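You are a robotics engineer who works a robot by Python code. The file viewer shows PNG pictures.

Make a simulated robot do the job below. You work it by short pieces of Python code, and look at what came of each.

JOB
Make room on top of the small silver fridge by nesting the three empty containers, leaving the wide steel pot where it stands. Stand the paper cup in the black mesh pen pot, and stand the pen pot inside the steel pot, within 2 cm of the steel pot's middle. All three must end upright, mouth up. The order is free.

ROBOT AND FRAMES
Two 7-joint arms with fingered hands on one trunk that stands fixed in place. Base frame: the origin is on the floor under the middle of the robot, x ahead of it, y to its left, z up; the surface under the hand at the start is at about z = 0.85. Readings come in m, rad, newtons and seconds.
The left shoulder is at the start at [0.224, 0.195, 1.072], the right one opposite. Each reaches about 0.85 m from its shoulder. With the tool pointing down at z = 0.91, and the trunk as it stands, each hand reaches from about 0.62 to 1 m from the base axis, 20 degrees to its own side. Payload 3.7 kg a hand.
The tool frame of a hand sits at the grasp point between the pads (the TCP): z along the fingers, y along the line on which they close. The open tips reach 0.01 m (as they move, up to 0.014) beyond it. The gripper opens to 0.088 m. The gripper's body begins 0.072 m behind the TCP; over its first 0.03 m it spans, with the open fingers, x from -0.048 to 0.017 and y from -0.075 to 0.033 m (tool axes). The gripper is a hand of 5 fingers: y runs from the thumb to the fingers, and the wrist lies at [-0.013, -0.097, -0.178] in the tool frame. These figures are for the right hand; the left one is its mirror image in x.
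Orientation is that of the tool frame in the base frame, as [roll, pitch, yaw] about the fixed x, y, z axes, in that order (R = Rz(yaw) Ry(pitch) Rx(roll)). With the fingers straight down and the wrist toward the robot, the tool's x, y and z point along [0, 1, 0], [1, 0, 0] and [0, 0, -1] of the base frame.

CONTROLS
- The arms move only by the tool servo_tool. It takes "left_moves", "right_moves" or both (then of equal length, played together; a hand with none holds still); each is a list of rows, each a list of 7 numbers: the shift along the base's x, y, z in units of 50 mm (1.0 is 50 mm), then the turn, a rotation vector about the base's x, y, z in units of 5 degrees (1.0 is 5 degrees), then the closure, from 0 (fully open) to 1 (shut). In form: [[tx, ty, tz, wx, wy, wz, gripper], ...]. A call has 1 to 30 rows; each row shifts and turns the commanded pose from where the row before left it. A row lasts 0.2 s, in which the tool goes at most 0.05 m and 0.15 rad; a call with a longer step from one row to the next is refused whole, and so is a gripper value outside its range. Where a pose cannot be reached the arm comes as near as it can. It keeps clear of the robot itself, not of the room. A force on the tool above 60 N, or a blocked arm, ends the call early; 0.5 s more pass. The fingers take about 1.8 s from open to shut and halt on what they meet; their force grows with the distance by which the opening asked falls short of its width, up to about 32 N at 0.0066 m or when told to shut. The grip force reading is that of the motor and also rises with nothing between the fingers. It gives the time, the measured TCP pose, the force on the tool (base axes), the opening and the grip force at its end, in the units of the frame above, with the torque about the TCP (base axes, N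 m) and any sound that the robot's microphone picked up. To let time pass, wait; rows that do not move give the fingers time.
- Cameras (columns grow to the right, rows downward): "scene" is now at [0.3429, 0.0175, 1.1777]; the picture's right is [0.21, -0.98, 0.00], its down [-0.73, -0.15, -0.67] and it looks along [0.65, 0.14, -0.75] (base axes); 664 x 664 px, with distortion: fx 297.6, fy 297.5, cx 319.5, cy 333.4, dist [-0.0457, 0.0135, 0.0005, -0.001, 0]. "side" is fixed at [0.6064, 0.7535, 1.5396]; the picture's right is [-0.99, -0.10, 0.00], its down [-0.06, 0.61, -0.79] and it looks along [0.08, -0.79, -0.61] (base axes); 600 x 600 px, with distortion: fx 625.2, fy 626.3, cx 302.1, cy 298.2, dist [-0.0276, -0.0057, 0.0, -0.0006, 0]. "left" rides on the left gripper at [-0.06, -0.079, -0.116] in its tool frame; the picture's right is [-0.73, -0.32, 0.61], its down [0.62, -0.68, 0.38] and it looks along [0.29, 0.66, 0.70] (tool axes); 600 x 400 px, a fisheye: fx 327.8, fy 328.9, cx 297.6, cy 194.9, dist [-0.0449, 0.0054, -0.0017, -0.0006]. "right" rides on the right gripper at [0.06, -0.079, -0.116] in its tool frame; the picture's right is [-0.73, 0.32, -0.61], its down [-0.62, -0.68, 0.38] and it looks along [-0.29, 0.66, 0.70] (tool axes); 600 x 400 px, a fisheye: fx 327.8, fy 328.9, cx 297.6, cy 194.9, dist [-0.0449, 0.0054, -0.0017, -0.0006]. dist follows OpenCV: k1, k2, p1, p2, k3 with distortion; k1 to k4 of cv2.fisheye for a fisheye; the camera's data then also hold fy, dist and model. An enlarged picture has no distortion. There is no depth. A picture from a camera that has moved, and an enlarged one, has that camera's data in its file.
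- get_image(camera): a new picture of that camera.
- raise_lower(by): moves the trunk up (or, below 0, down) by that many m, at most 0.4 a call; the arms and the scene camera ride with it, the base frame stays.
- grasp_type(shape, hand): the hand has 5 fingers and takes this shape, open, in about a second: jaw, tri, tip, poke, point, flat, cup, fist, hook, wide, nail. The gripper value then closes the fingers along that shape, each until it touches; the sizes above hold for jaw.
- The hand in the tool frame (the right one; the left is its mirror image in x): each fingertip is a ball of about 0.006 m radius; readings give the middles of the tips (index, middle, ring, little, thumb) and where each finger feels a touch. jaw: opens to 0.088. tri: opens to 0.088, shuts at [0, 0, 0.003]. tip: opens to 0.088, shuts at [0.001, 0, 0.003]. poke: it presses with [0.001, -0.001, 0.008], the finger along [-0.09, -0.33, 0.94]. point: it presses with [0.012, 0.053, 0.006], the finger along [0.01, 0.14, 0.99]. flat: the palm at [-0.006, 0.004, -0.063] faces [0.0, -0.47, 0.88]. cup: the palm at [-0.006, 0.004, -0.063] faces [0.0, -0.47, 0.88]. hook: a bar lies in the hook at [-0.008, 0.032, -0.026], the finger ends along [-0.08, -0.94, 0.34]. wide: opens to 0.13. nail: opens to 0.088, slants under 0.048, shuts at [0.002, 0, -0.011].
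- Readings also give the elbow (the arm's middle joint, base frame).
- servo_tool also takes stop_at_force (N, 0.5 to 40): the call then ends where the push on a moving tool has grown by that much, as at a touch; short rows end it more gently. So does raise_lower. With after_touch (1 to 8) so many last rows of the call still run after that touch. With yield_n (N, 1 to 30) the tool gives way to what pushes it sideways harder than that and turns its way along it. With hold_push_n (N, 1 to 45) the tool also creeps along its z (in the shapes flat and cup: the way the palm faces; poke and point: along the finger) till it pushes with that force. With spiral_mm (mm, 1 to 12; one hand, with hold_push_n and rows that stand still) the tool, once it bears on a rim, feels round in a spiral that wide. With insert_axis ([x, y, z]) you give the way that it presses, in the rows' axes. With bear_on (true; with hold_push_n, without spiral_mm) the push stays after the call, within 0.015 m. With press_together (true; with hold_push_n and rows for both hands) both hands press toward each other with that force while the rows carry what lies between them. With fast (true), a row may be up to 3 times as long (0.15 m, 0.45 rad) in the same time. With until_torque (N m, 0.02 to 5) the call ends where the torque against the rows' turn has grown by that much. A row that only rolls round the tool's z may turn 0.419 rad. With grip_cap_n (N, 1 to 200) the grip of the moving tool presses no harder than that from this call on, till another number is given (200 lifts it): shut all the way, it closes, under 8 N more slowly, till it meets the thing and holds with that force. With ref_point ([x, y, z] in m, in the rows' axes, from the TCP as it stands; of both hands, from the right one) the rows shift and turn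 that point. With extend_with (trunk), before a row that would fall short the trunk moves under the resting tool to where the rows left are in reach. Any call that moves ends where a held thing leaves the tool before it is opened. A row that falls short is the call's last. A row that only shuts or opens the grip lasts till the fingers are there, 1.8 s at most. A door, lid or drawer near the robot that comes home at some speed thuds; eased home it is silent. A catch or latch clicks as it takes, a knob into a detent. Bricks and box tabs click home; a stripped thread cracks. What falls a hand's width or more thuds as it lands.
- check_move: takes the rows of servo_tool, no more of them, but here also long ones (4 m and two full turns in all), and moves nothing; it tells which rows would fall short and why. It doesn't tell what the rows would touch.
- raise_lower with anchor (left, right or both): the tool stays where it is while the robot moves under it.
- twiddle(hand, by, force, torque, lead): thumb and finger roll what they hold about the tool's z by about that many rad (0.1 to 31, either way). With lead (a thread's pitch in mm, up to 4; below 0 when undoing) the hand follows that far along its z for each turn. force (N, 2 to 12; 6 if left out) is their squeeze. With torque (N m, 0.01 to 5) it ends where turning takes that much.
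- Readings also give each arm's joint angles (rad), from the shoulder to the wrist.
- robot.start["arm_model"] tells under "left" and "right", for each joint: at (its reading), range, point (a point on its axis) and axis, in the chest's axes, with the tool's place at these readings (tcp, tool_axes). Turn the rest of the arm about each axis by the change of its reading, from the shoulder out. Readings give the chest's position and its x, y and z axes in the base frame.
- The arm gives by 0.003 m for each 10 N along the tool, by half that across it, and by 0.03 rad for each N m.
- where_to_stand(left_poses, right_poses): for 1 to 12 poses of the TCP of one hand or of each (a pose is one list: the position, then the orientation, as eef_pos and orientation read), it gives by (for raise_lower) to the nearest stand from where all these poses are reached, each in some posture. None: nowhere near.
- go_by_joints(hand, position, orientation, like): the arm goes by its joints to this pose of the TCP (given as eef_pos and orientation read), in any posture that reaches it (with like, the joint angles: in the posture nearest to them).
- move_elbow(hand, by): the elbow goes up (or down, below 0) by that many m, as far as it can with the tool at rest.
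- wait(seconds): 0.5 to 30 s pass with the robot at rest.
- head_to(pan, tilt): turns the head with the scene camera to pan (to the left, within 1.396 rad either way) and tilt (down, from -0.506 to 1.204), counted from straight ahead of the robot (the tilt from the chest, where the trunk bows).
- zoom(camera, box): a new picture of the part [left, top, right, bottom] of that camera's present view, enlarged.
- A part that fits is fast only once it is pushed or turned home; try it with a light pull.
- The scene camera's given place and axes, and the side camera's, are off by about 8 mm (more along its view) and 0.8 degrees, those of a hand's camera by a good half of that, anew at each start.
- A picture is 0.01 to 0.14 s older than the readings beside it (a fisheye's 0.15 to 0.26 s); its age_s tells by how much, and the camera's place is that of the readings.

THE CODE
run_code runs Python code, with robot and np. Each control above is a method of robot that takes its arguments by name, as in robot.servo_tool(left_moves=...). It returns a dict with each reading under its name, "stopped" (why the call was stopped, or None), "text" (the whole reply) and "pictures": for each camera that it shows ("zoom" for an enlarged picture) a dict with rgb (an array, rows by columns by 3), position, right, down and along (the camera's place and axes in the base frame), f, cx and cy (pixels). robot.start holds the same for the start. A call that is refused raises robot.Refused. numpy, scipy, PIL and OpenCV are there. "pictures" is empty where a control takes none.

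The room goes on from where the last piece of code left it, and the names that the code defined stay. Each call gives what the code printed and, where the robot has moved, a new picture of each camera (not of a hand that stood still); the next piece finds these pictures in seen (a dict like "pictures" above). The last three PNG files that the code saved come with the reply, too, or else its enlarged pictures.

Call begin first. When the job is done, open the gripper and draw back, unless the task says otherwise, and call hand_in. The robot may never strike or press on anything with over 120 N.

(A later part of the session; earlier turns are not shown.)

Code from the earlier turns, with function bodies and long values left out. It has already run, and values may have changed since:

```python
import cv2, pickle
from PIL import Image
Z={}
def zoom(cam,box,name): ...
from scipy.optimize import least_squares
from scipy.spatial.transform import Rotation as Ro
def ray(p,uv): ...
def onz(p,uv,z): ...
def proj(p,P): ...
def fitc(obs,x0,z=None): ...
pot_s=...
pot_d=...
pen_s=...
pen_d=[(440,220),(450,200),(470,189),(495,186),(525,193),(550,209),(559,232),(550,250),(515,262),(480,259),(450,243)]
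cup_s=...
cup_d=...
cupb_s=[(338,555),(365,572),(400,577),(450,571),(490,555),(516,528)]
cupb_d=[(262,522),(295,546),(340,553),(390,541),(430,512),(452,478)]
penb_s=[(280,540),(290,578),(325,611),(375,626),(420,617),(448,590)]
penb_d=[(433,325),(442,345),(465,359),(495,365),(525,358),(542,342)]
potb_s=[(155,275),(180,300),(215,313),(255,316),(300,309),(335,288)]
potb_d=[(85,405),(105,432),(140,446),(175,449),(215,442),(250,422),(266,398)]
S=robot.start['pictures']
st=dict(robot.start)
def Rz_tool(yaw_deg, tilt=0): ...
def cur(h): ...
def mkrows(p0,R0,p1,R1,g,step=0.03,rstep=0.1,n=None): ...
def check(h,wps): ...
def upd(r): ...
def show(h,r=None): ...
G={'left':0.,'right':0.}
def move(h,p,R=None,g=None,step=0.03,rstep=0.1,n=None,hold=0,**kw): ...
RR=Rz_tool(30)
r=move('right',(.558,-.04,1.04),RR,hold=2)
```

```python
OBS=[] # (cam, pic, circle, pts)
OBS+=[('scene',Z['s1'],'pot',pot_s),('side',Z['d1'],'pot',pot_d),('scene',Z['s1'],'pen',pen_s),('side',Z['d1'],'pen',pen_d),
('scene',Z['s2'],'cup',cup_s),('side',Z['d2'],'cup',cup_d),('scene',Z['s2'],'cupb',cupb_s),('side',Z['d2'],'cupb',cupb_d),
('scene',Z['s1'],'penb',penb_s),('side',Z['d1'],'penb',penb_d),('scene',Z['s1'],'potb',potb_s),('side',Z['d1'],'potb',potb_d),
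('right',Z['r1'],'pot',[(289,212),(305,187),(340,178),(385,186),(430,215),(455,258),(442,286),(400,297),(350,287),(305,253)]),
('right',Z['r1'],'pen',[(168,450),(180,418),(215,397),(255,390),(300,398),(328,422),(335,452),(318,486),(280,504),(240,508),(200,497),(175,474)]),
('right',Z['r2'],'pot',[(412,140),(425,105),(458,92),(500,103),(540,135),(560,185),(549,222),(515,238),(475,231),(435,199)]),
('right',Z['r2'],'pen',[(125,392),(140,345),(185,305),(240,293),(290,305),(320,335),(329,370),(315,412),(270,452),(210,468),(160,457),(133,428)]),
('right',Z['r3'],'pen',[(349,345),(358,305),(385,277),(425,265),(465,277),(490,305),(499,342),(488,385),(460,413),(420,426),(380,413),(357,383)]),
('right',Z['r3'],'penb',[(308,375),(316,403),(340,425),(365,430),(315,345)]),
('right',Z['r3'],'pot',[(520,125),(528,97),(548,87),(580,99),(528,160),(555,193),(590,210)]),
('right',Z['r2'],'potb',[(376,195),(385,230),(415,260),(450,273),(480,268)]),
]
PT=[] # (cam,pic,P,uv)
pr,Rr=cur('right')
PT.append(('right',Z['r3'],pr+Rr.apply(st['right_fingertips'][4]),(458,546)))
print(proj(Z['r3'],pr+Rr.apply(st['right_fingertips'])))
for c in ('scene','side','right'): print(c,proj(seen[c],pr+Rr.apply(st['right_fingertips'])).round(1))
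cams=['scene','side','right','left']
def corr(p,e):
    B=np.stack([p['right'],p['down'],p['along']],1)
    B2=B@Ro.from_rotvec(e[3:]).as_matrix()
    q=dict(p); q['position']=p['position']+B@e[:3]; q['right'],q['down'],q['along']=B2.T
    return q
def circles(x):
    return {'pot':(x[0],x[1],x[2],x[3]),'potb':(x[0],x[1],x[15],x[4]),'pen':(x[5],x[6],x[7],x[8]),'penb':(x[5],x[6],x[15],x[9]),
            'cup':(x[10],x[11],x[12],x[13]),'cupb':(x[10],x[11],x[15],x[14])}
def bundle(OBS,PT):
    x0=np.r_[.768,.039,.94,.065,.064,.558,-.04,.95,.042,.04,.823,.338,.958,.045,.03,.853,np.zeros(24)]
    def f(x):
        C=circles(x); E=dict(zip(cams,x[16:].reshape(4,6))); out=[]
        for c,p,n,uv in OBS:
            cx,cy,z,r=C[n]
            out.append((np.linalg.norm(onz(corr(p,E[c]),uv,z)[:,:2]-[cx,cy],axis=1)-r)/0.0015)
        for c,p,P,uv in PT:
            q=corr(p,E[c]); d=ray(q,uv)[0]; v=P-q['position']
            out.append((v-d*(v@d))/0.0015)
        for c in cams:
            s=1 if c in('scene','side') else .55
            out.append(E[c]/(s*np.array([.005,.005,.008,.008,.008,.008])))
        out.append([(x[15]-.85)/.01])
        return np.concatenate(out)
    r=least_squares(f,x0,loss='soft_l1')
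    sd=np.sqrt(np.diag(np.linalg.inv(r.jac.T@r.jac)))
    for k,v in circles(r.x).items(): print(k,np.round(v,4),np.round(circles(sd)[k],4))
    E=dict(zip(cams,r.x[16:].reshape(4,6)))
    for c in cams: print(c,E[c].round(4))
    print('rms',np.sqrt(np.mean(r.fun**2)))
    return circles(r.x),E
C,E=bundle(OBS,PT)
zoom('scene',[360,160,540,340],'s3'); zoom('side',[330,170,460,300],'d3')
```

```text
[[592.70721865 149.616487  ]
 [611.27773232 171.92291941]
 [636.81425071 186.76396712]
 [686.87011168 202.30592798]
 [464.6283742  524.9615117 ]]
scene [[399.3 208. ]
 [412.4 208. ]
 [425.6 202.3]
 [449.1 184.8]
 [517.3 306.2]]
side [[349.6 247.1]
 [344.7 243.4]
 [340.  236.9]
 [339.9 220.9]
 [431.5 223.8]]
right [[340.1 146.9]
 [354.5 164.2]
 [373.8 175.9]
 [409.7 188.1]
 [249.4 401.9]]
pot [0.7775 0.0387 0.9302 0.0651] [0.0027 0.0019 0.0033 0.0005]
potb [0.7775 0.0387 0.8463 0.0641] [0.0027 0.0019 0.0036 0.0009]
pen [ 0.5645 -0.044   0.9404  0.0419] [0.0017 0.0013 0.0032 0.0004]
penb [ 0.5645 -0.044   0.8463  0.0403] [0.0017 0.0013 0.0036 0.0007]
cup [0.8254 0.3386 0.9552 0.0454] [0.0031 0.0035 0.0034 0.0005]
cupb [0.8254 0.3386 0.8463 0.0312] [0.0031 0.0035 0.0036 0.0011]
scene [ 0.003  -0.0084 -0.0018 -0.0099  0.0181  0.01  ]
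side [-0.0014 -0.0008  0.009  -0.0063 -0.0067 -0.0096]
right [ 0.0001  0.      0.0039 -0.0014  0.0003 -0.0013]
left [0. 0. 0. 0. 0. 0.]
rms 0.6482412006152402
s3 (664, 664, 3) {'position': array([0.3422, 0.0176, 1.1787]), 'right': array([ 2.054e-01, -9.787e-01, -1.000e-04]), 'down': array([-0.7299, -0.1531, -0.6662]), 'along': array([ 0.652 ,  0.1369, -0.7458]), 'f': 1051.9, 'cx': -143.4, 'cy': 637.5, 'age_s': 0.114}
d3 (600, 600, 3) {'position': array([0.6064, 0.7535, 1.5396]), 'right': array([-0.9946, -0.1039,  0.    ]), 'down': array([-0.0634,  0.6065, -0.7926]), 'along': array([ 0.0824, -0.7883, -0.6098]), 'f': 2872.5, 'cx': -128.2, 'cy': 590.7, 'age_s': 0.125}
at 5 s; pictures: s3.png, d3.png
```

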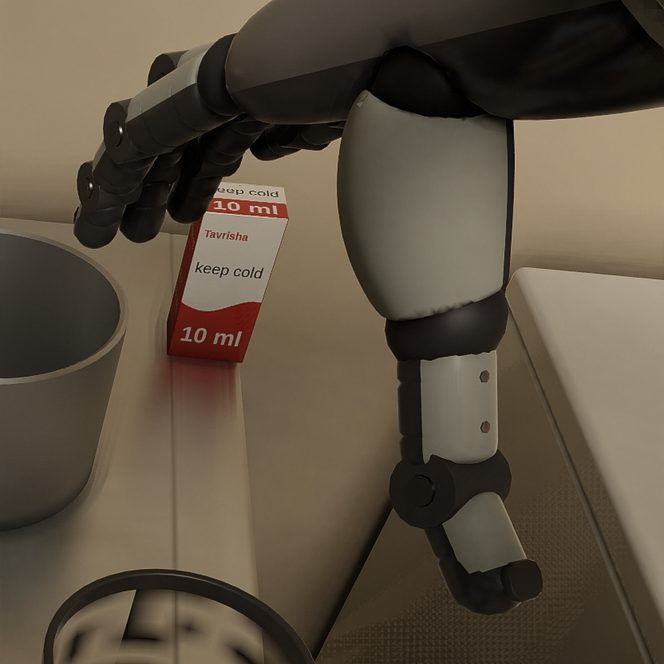

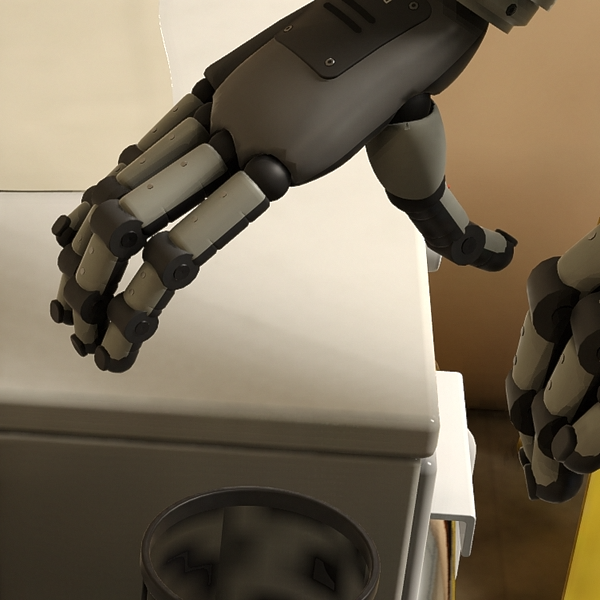

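```python
T=pr+Rr.apply(st['right_fingertips'])
zoom('right',[310,100,410,200],'r4')
for n,c in (('s3','scene'),('d3','side'),('r4','right')):
    print(n,proj(Z[n],T).round(0).tolist(),proj(corr(Z[n],E[c]),T).round(0).tolist())
```

```text
r4 (600, 600, 3) {'position': array([ 0.4607, -0.0273,  1.1598]), 'right': array([ 0.6468, -0.4698,  0.6008]), 'down': array([-0.2813, -0.8792, -0.3847]), 'along': array([ 0.7089,  0.0798, -0.7008]), 'f': 1797.8, 'cx': -68.4, 'cy': 566.5, 'age_s': 0.217}
s3 [[142.0, 189.0], [189.0, 188.0], [237.0, 167.0], [324.0, 101.0], [571.0, 539.0]] [[106.0, 211.0], [152.0, 210.0], [199.0, 189.0], [284.0, 125.0], [519.0, 572.0]]
d3 [[90.0, 356.0], [68.0, 339.0], [46.0, 309.0], [45.0, 236.0], [467.0, 249.0]] [[119.0, 340.0], [96.0, 323.0], [74.0, 293.0], [75.0, 218.0], [501.0, 235.0]]
r4 [[168.0, 300.0], [249.0, 396.0], [359.0, 461.0], [575.0, 528.0], [-385.0, 1921.0]] [[172.0, 292.0], [254.0, 390.0], [366.0, 456.0], [588.0, 525.0], [-402.0, 1974.0]]
at 5 s; pictures: r4.png
```

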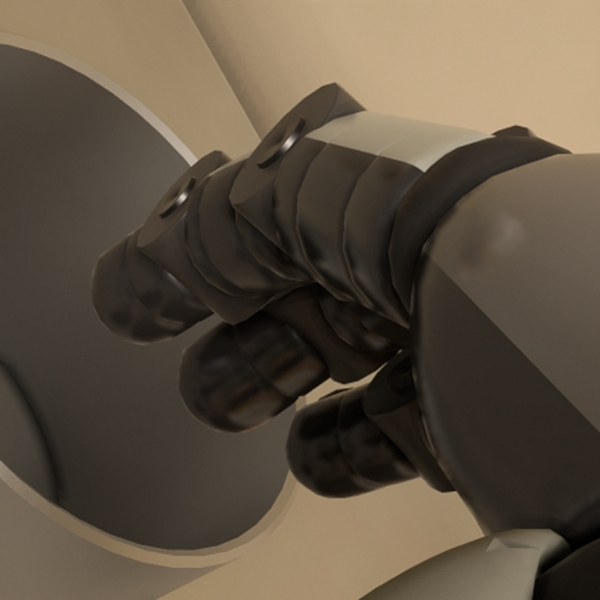

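```python
PT=[('right',Z['r4'],T[0],(143,293)),('right',Z['r4'],T[1],(230,382)),('right',Z['r4'],T[2],(337,448)),('right',Z['r3'],T[4],(450,528)),
('scene',Z['s3'],T[0],(95,227)),('scene',Z['s3'],T[1],(141,222)),('scene',Z['s3'],T[2],(188,203)),('scene',Z['s3'],T[4],(492,587)),
('side',Z['d3'],T[0],(119,354)),('side',Z['d3'],T[4],(494,253))]
C,E=bundle(OBS,PT)
for n,c in (('s3','scene'),('d3','side'),('r4','right'),('r3','right')):
    print(n,proj(corr(Z[n],E[c]),T).round(0).tolist())
```

```text
pot [0.7771 0.0368 0.9341 0.0652] [0.0018 0.0011 0.0015 0.0004]
potb [0.7771 0.0368 0.8501 0.0641] [0.0018 0.0011 0.0019 0.0009]
pen [ 0.5637 -0.0458  0.9447  0.0419] [0.001  0.0007 0.0013 0.0003]
penb [ 0.5637 -0.0458  0.8501  0.0401] [0.001  0.0007 0.0019 0.0006]
cup [0.8254 0.3373 0.9592 0.0454] [0.0024 0.0027 0.0017 0.0004]
cupb [0.8254 0.3373 0.8501 0.0313] [0.0024 0.0027 0.0019 0.0011]
scene [ 0.0048 -0.0106 -0.0058 -0.0104  0.0177  0.0105]
side [-0.0022 -0.0038  0.0065 -0.0048 -0.0051 -0.0094]
right [ 0.0021  0.0007  0.0007 -0.0009  0.0028  0.0002]
left [0. 0. 0. 0. 0. 0.]
rms 0.6216063837861657
s3 [[95.0, 225.0], [141.0, 224.0], [188.0, 202.0], [271.0, 141.0], [495.0, 585.0]]
d3 [[116.0, 355.0], [93.0, 338.0], [71.0, 307.0], [72.0, 233.0], [497.0, 250.0]]
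r4 [[144.0, 291.0], [225.0, 388.0], [336.0, 452.0], [551.0, 519.0], [-432.0, 1916.0]]
r3 [[587.0, 147.0], [606.0, 170.0], [631.0, 185.0], [681.0, 200.0], [454.0, 524.0]]
at 5 s; pictures: none, as the robot has not moved
```

```python
tx=RR.apply([1,0,0])
gp=np.array([C['pen'][0],C['pen'][1],0])+0.003*tx
r=move('right',(gp[0],gp[1],0.985),RR,g=0.15,step=0.02,hold=3); show('right')
r=move('right',(gp[0],gp[1],0.934),RR,step=0.008,hold=2,stop_at_force=4); show('right')
zoom('side',[320,220,460,360],'d4');zoom('scene',[330,240,510,420],'s4')
```

```text
stopped None t 6.1
  right_eef_pos [0.5608, -0.0435, 0.9855]
  right_orientation [3.14, 0.002, 2.094]
  right_contact_force [-0.3, 0.4, 0.4]
  right_moment [0.01, 0.01, 0.01]
  right_opening 0.1115
  right_grasp_force 0.1
  right_shape wide
  right_fingertips [[0.0051, 0.0603, -0.0048], [-0.0097, 0.0614, -0.0043], [-0.0237, 0.0621, -0.0072], [-0.0368, 0.0584, -0.0238], [-0.0003, -0.0614, -0.0046]]
  right_elbow [0.4813, -0.4044, 1.0984]
  right_mean force [0.38, 0.07, 0.14]
stopped None t 8.8
  right_eef_pos [0.5621, -0.0432, 0.9317]
  right_orientation [3.14, 0.002, 2.094]
  right_contact_force [-0.5, 0.5, -0.1]
  right_moment [-0.04, -0.01, -0.01]
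  right_opening 0.111
  right_grasp_force 0.0
  right_shape wide
  right_fingertips [[0.0051, 0.0603, -0.0048], [-0.0088, 0.0619, -0.0026], [-0.0237, 0.0621, -0.0072], [-0.0368, 0.0584, -0.0238], [-0.0003, -0.0614, -0.0046]]
  right_elbow [0.4822, -0.4064, 1.0684]
  right_mean force [0.01, -0.16, 0.04]
d4 (600, 600, 3) {'position': array([0.6064, 0.7535, 1.5396]), 'right': array([-0.9946, -0.1039,  0.    ]), 'down': array([-0.0634,  0.6065, -0.7926]), 'along': array([ 0.0824, -0.7883, -0.6098]), 'f': 2672.3, 'cx': -76.8, 'cy': 334.9, 'age_s': 0.122}
s4 (664, 664, 3) {'position': array([0.3419, 0.0176, 1.1789]), 'right': array([ 0.2054, -0.9787,  0.    ]), 'down': array([-0.7298, -0.1531, -0.6663]), 'along': array([ 0.6521,  0.1368, -0.7457]), 'f': 1071.3, 'cx': -37.9, 'cy': 345.0, 'age_s': 0.111}
at 9 s; pictures: scene, right, side, d4.png, s4.png
```

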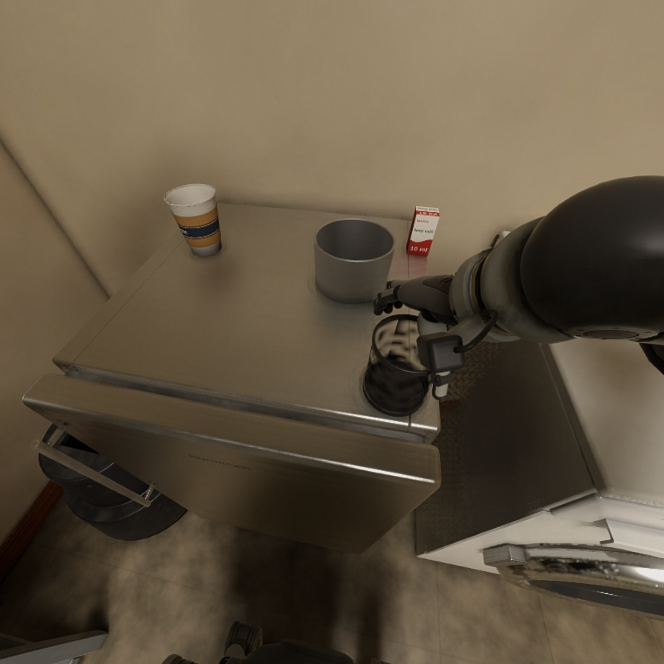

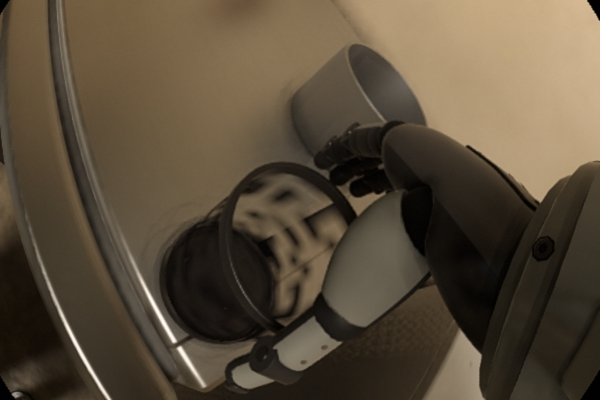

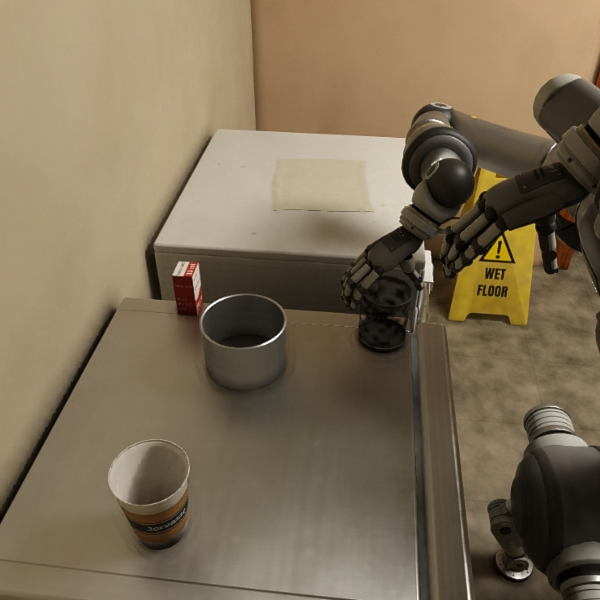

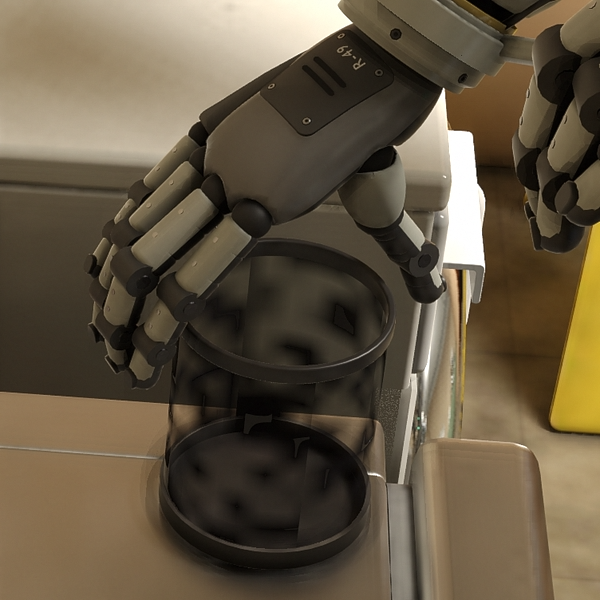

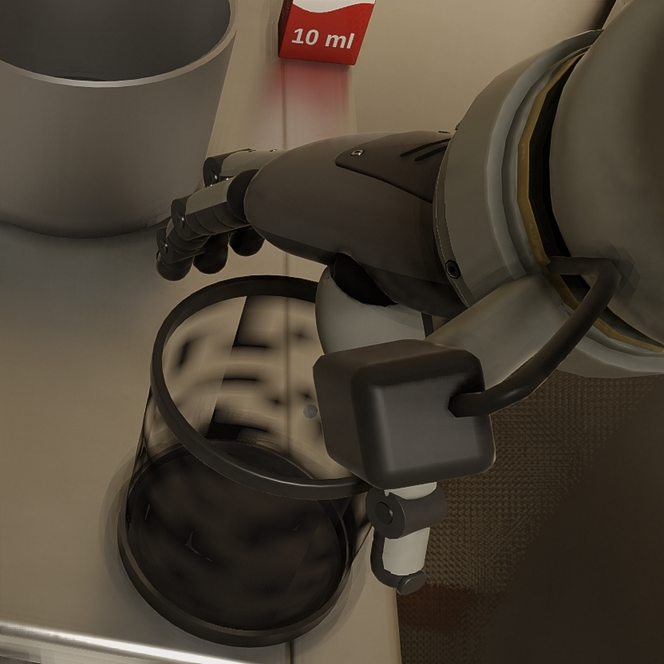

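```python
def circ(c,n=120):
    a=np.linspace(0,2*np.pi,n); return np.stack([c[0]+c[3]*np.cos(a),c[1]+c[3]*np.sin(a),np.full(n,c[2])],1)
def overlay(p,cam,curves,name,pts=None):
    q=corr(p,E[cam]); im=p['rgb'].copy()
    for P in curves:
        for u in proj(q,P):
            if np.all(np.abs(u)<3000): cv2.circle(im,(int(round(u[0])),int(round(u[1]))),1,(0,255,0),-1)
    if pts is not None:
        for u in proj(q,pts): cv2.circle(im,(int(round(u[0])),int(round(u[1]))),3,(255,0,0),-1)
    Image.fromarray(im).save(name+'.png')
def tips(h):
    p,R=cur(h); return p+R.apply(st[h+'_fingertips'])
p=zoom('right',[140,100,440,400],'r5')
overlay(p,'right',[circ(C[k]) for k in('pen','penb','pot')],'r5',tips('right'))
print(np.linalg.norm(tips('right')[:,:2]-C['pen'][:2],axis=1),tips('right')[:,2])
```

```text
r5 (600, 600, 3) {'position': array([ 0.4637, -0.0305,  1.0496]), 'right': array([ 0.6413, -0.4665,  0.6092]), 'down': array([-0.2774, -0.8812, -0.3828]), 'along': array([ 0.7155,  0.0764, -0.6945]), 'f': 497.2, 'cx': 318.6, 'cy': 174.9, 'age_s': 0.214}
[0.06076751 0.06209107 0.06536445 0.06734008 0.06154101] [0.93658582 0.93441618 0.93904628 0.95566653 0.9362028 ]
at 9 s; pictures: r5.png
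```

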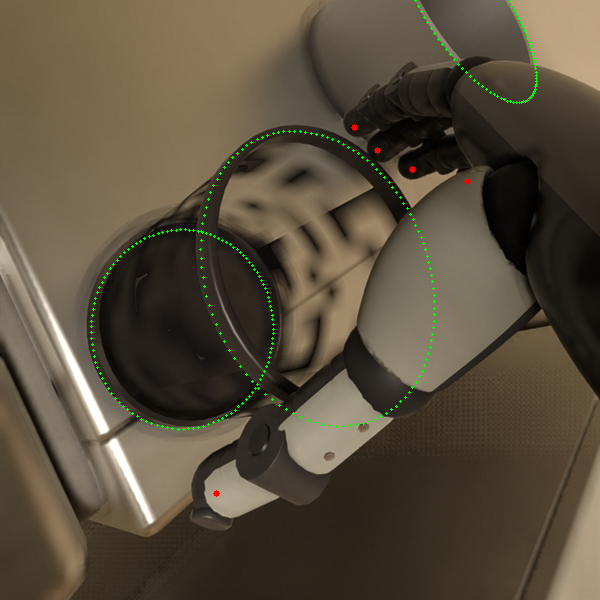

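```python
def grip(h,g,n=1,**kw):
    G[h]=g
    r=upd(robot.servo_tool(**{h+'_moves':[[0,0,0,0,0,0,g]]*n},**kw))
    if r['stopped']: print('STOPPED',r['stopped'])
    return r
r=grip('right',0.28,2,grip_cap_n=7); show('right')
r=grip('right',0.6,6,grip_cap_n=7); show('right')
print([l for l in r['text'].split('\n') if not l.startswith(('left','right_'))])
p=zoom('right',[140,100,440,400],'r5')
overlay(p,'right',[circ(C[k]) for k in('pen','penb','pot')],'r5',tips('right'))
zoom('side',[320,220,460,360],'d4');
```

```text
stopped None t 10.5
  right_eef_pos [0.5622, -0.0432, 0.9321]
  right_orientation [3.14, 0.002, 2.094]
  right_contact_force [0.0, -0.2, -0.9]
  right_moment [-0.03, 0.02, 0.03]
  right_opening 0.0924
  right_grasp_force 0.0
  right_shape wide
  right_fingertips [[0.006, 0.0514, 0.0011], [-0.0094, 0.0521, 0.002], [-0.0229, 0.0528, -0.0011], [-0.0378, 0.0504, -0.0185], [-0.0009, -0.0512, 0.0004]]
  right_elbow [0.4822, -0.4064, 1.0684]
  right_mean force [0.1, 0.07, -0.12]
stopped None t 12.1
  right_eef_pos [0.5625, -0.044, 0.9336]
  right_orientation [-3.139, 0.003, 2.094]
  right_contact_force [-0.4, -0.3, 2.0]
  right_moment [-0.09, 0.1, 0.02]
  right_opening 0.0786
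  right_grasp_force 7.4
  right_shape wide
  right_fingertips [[0.0049, 0.0402, 0.0031], [-0.01, 0.0396, 0.0028], [-0.0237, 0.0375, -0.0002], [-0.0361, 0.0335, -0.0104], [-0.0006, -0.051, 0.0017]]
  right_elbow [0.4806, -0.407, 1.0706]
  right_mean force [-0.42, 0.09, 0.55]
  right_touch [[0.0044, 0.0364, 0.0037], [-0.0094, 0.0358, 0.0034], [-0.02, 0.0333, 0.0006], None, [0.0002, -0.0416, -0.0144]]
['time_s: 12.1', "right joints allow a turn about the tool's z of: [5.411, -0.698]", 'trunk travel left (down, up): [-0.1, 0.316]', 'chest position: [0.2073, 0.0001, 1.0852]', 'chest axes: [[0.8066, 0.0, -0.5912], [0.0, 1.0, 0.0], [0.5912, 0.0, 0.8066]]', 'head pan, tilt: [0.208, 0.841]']
r5 (600, 600, 3) {'position': array([ 0.4632, -0.032 ,  1.0506]), 'right': array([ 0.641 , -0.4656,  0.6102]), 'down': array([-0.2788, -0.882 , -0.3801]), 'along': array([ 0.7152,  0.0735, -0.6951]), 'f': 497.2, 'cx': 318.6, 'cy': 174.9, 'age_s': 0.212}
d4 (600, 600, 3) {'position': array([0.6064, 0.7535, 1.5396]), 'right': array([-0.9946, -0.1039,  0.    ]), 'down': array([-0.0634,  0.6065, -0.7926]), 'along': array([ 0.0824, -0.7883, -0.6098]), 'f': 2672.3, 'cx': -76.8, 'cy': 334.9, 'age_s': 0.12}
at 12 s; pictures: scene, right, side, r5.png, d4.png
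```

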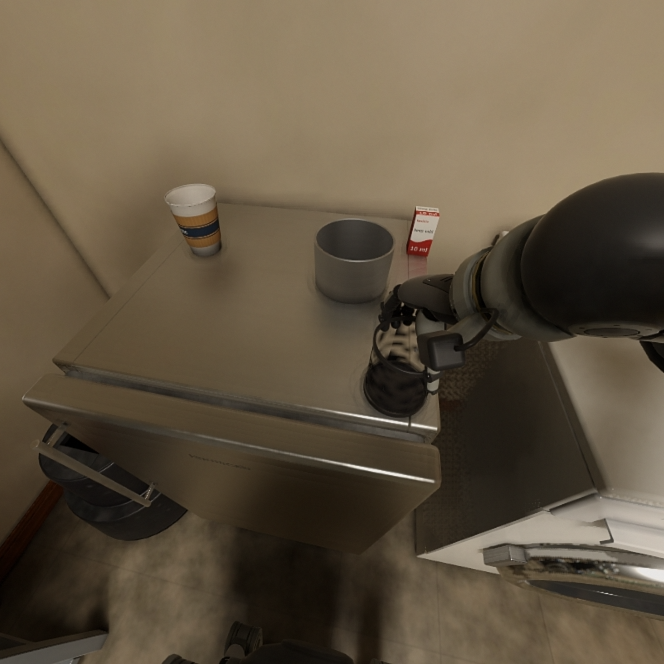

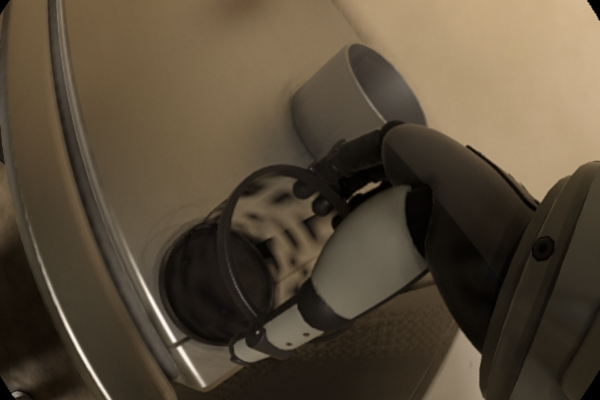

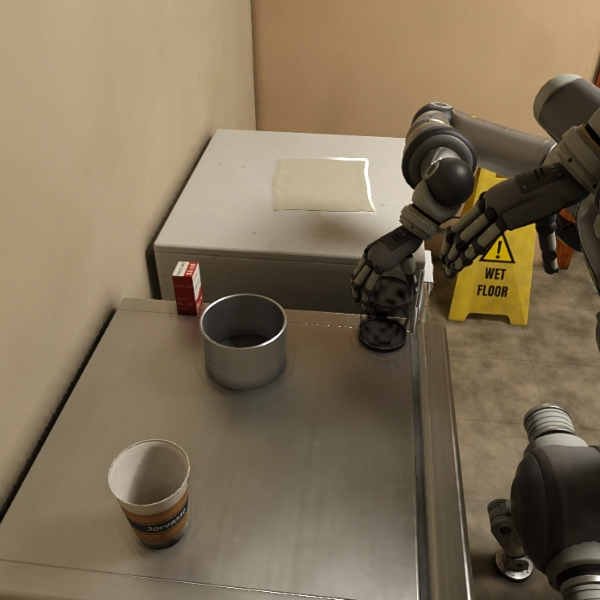

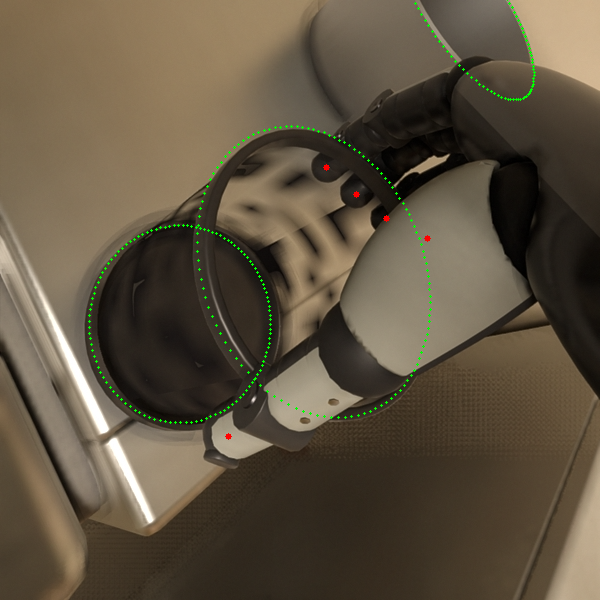

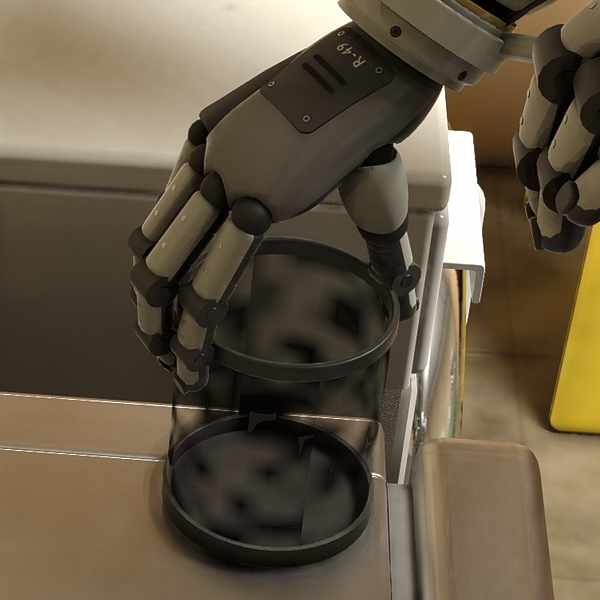

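```python
p0,_=cur('right')
r=move('right',p0+[0,0,0.025],RR,step=0.005,hold=3); show('right')
zoom('side',[320,210,460,350],'d4');zoom('right',[140,100,440,400],'r5');
```

```text
stopped None t 14.0
  right_eef_pos [0.5633, -0.0442, 0.9594]
  right_orientation [3.139, 0.004, 2.093]
  right_contact_force [-0.2, -0.1, -1.6]
  right_moment [0.01, 0.02, -0.01]
  right_opening 0.078
  right_grasp_force 6.5
  right_shape wide
  right_fingertips [[0.0051, 0.0408, 0.0028], [-0.01, 0.0396, 0.0028], [-0.0249, 0.0369, 0.0004], [-0.0361, 0.0335, -0.0104], [0.0007, -0.0497, 0.0014]]
  right_elbow [0.4823, -0.404, 1.0821]
  right_mean force [-0.34, -0.18, -1.18]
  right_touch [[0.0039, 0.0372, 0.0032], [-0.0098, 0.0363, 0.0028], [-0.0196, 0.0334, 0.0002], None, [0.0014, -0.0417, -0.0133]]
d4 (600, 600, 3) {'position': array([0.6064, 0.7535, 1.5396]), 'right': array([-0.9946, -0.1039,  0.    ]), 'down': array([-0.0634,  0.6065, -0.7926]), 'along': array([ 0.0824, -0.7883, -0.6098]), 'f': 2670.8, 'cx': -76.7, 'cy': 377.7, 'age_s': 0.118}
r5 (600, 600, 3) {'position': array([ 0.4633, -0.0316,  1.0744]), 'right': array([ 0.6417, -0.4657,  0.6094]), 'down': array([-0.2779, -0.8818, -0.3811]), 'along': array([ 0.7148,  0.0753, -0.6952]), 'f': 497.2, 'cx': 318.6, 'cy': 174.9, 'age_s': 0.21}
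at 14 s; pictures: scene, right, side, d4.png, r5.png
```

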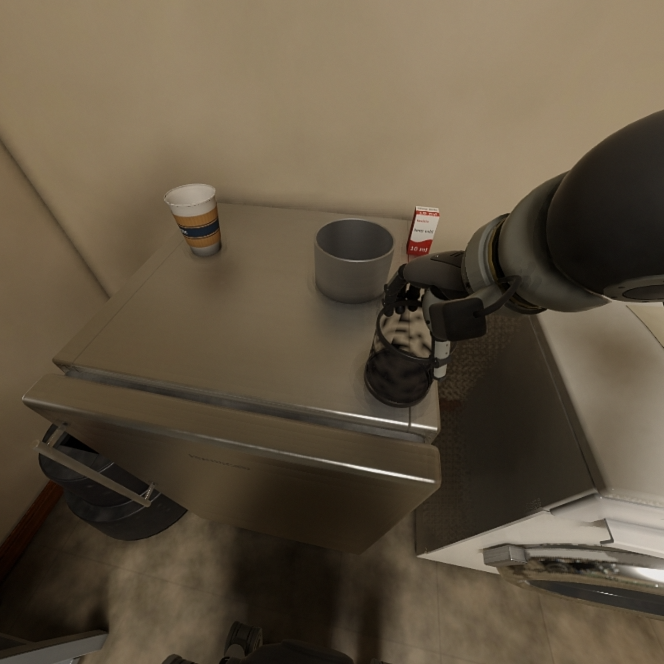

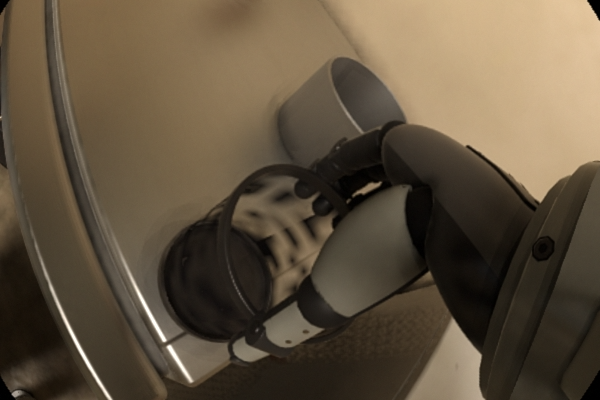

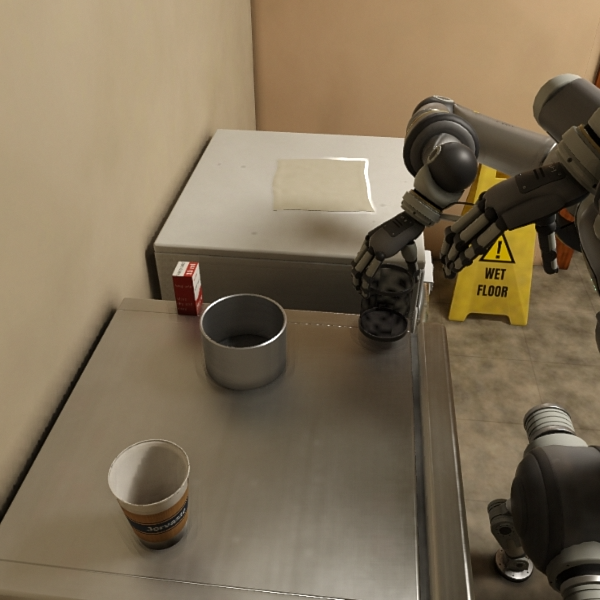

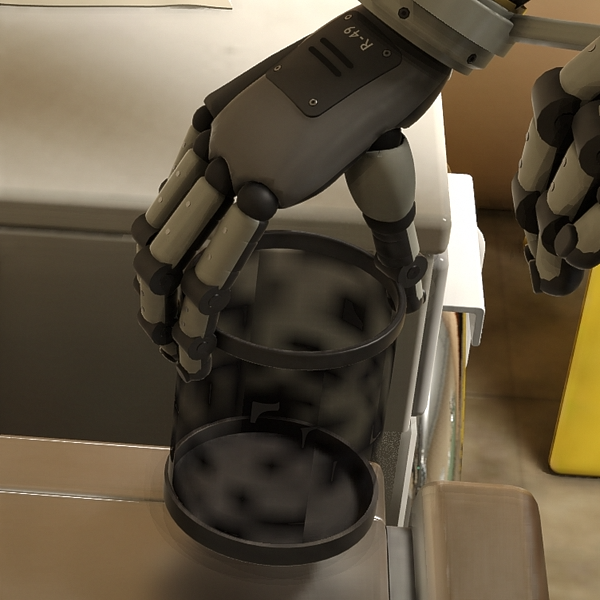

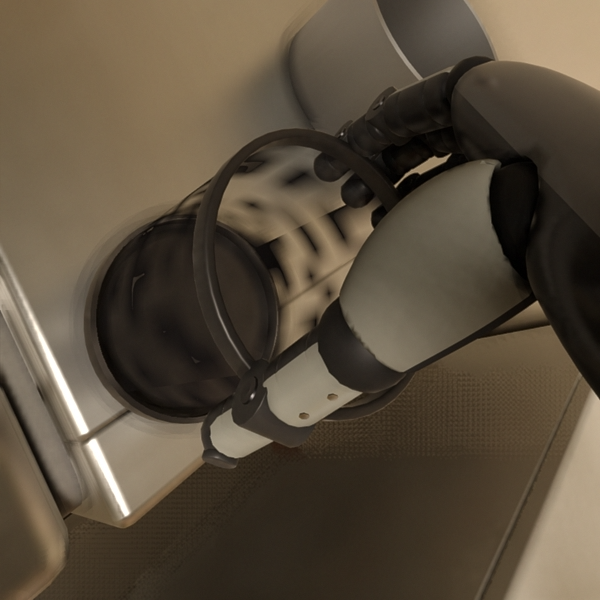

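```python
p0,_=cur('right')
r=move('right',(p0[0],p0[1],1.06),RR,step=0.012)
off=RR.apply([-0.003,-0.003,0])
tp=np.array([C['pot'][0],C['pot'][1],0])-off
r=move('right',(tp[0],tp[1],1.055),RR,step=0.014,hold=3); show('right')
p=zoom('side',[170,170,400,400],'d5');overlay(p,'side',[circ(C['pot'])],'d5',tips('right'))
p=zoom('scene',[270,110,470,310],'s5');overlay(p,'scene',[circ(C['pot'])],'s5',tips('right'))
p=zoom('right',[90,110,380,400],'r5');overlay(p,'right',[circ(C['pot'])],'r5',tips('right'))
```

```text
stopped None t 20.3
  right_eef_pos [0.7823, 0.0404, 1.0552]
  right_orientation [-3.141, 0.002, 2.095]
  right_contact_force [-0.3, 0.0, -1.3]
  right_moment [-0.02, 0.01, -0.01]
  right_opening 0.0756
  right_grasp_force 6.3
  right_shape wide
  right_fingertips [[0.0048, 0.0401, 0.0031], [-0.0098, 0.0403, 0.0038], [-0.0227, 0.037, 0.0004], [-0.0361, 0.0335, -0.0104], [0.001, -0.0501, 0.0011]]
  right_elbow [0.5498, -0.2644, 1.1324]
  right_mean force [0.26, -0.12, -0.96]
  right_touch [[0.0022, 0.0368, 0.0021], [-0.0089, 0.0362, 0.004], [-0.0197, 0.0334, 0.0], None, [0.0003, -0.0417, -0.0106]]
d5 (600, 600, 3) {'position': array([0.6064, 0.7535, 1.5396]), 'right': array([-0.9946, -0.1039,  0.    ]), 'down': array([-0.0634,  0.6065, -0.7926]), 'along': array([ 0.0824, -0.7883, -0.6098]), 'f': 1627.2, 'cx': 344.4, 'cy': 334.3, 'age_s': 0.114}
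s5 (664, 664, 3) {'position': array([0.3431, 0.0177, 1.1776]), 'right': array([ 2.054e-01, -9.787e-01,  1.000e-04]), 'down': array([-0.7299, -0.1532, -0.6661]), 'along': array([ 0.652 ,  0.1368, -0.7458]), 'f': 952.6, 'cx': 163.7, 'cy': 738.9, 'age_s': 0.137}
r5 (600, 600, 3) {'position': array([0.683 , 0.0515, 1.1736]), 'right': array([ 0.6451, -0.4654,  0.6059]), 'down': array([-0.2783, -0.8818, -0.3809]), 'along': array([ 0.7116,  0.0771, -0.6983]), 'f': 482.1, 'cx': 452.3, 'cy': 153.4, 'age_s': 0.206}
at 20 s; pictures: scene, right, side, d5.png, s5.png, r5.png
```

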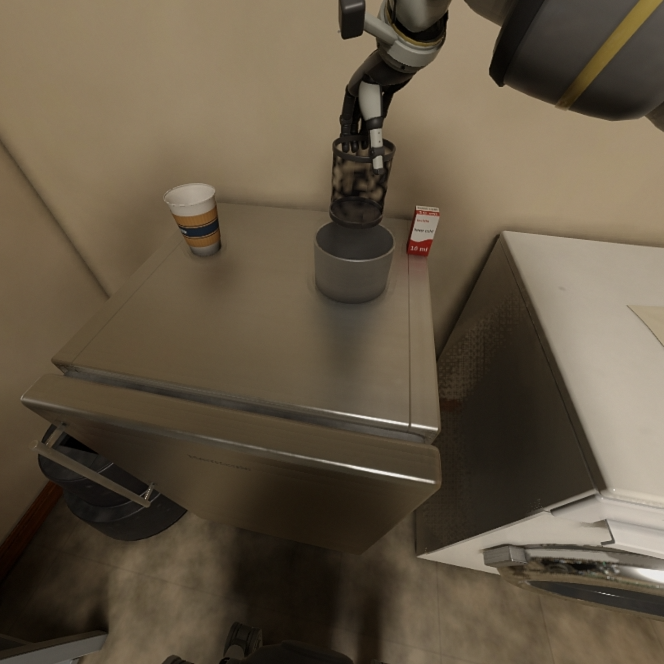

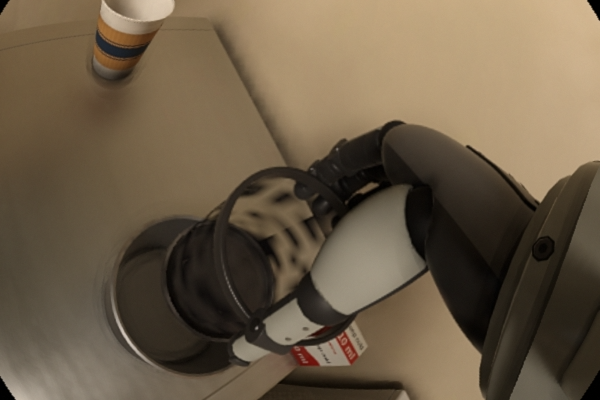

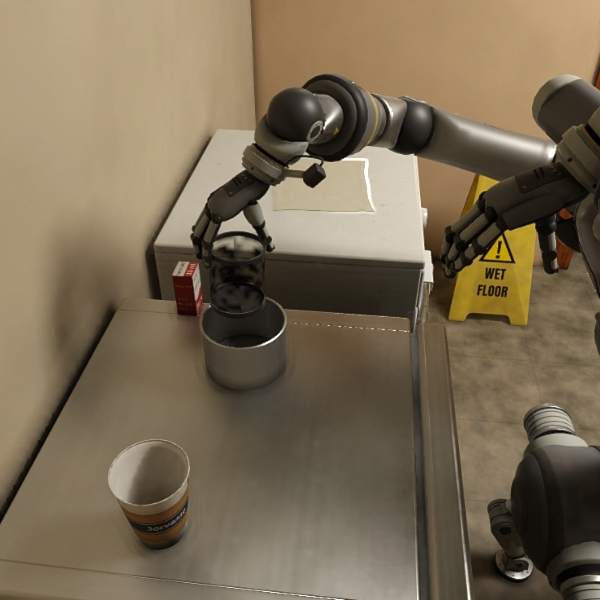

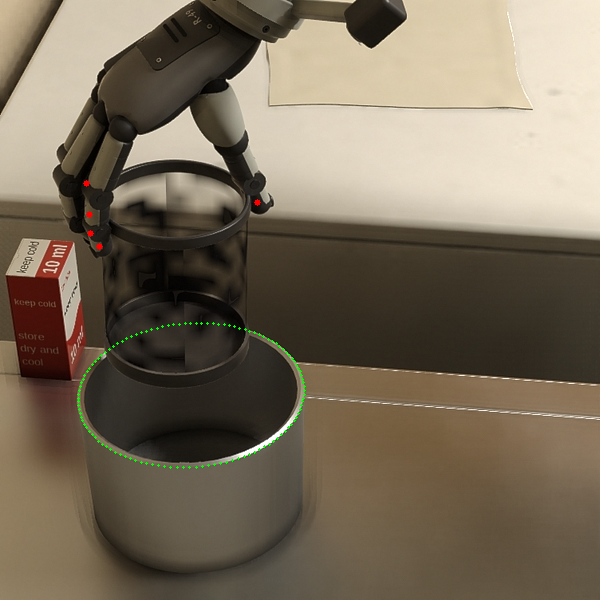

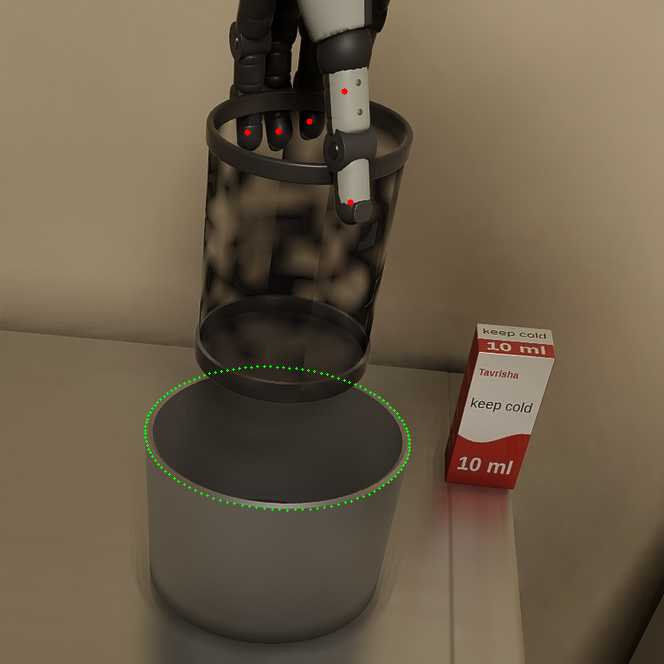

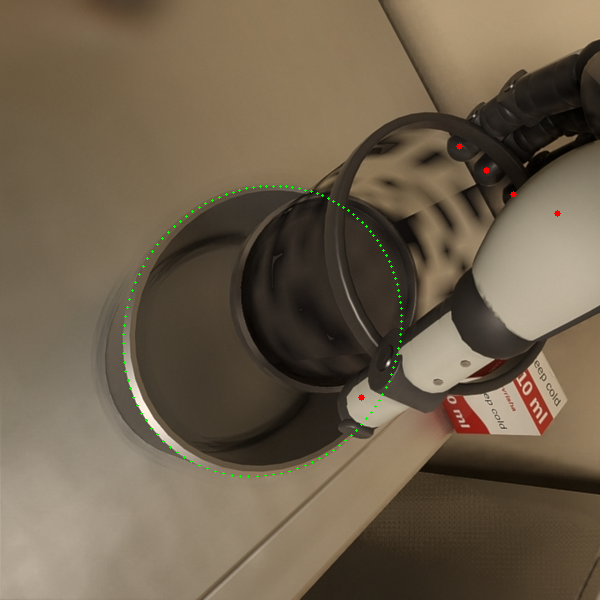

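```python
print(tp)
r=move('right',(tp[0],tp[1],0.965),RR,step=0.012,hold=1); show('right')
r=move('right',(tp[0],tp[1],0.930),RR,step=0.003,stop_at_force=2.0); show('right')
p=zoom('side',[170,220,340,390],'d5')
p=zoom('scene',[290,170,430,310],'s5')
```

```text
[7.78220011e-01 4.08601218e-02 3.67394040e-19]
stopped None t 22.3
  right_eef_pos [0.7771, 0.0409, 0.9643]
  right_orientation [-3.141, 0.0, 2.095]
  right_contact_force [0.2, 1.3, -2.4]
  right_moment [0.0, 0.0, -0.03]
  right_opening 0.0785
  right_grasp_force 6.5
  right_shape wide
  right_fingertips [[0.0048, 0.0401, 0.0031], [-0.009, 0.0402, 0.0026], [-0.0234, 0.0362, -0.0004], [-0.0361, 0.0335, -0.0104], [0.001, -0.0501, 0.0011]]
  right_elbow [0.5477, -0.2803, 1.0864]
  right_mean force [0.26, -0.12, -0.96]
  right_touch [[0.0041, 0.0361, 0.0045], [-0.0095, 0.0357, 0.0039], [-0.0193, 0.0332, -0.0002], None, [0.0013, -0.0419, -0.0105]]
STOPPED stopped in row 11 (right hand): the force on the tool changed by as much as was asked; the commanded pose now lies on the row's line, as far along as the tool got
stopped stopped in row 11 (right hand): the force on the tool changed by as much as was asked; the commanded pose now lies on the row's line, as far along as the tool got t 25.0
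  right_eef_pos [0.7768, 0.0417, 0.9405]
  right_orientation [-3.137, 0.0, 2.095]
  right_contact_force [-0.6, -0.7, -0.4]
  right_moment [-0.02, 0.1, 0.0]
  right_opening 0.0782
  right_grasp_force 7.2
  right_shape wide
  right_fingertips [[0.0049, 0.0388, 0.0022], [-0.0092, 0.039, 0.0037], [-0.0234, 0.0362, -0.0004], [-0.0361, 0.0335, -0.0104], [-0.0001, -0.0513, 0.0009]]
  right_elbow [0.5473, -0.283, 1.0759]
  right_mean force [0.26, -0.12, -0.96]
  right_touch [[0.0038, 0.0355, 0.0042], [-0.008, 0.0347, 0.0048], [-0.0197, 0.0316, 0.0001], None, [-0.0001, -0.0429, -0.0106]]
d5 (600, 600, 3) {'position': array([0.6064, 0.7535, 1.5396]), 'right': array([-0.9946, -0.1039,  0.    ]), 'down': array([-0.0634,  0.6065, -0.7926]), 'along': array([ 0.0824, -0.7883, -0.6098]), 'f': 2203.9, 'cx': 466.3, 'cy': 275.9, 'age_s': 0.127}
s5 (664, 664, 3) {'position': array([0.3427, 0.0176, 1.1777]), 'right': array([ 0.2054, -0.9787,  0.    ]), 'down': array([-0.7297, -0.1531, -0.6665]), 'along': array([ 0.6523,  0.1368, -0.7455]), 'f': 1379.2, 'cx': 139.5, 'cy': 772.4, 'age_s': 0.117}
at 25 s; pictures: scene, right, side, d5.png, s5.png
```

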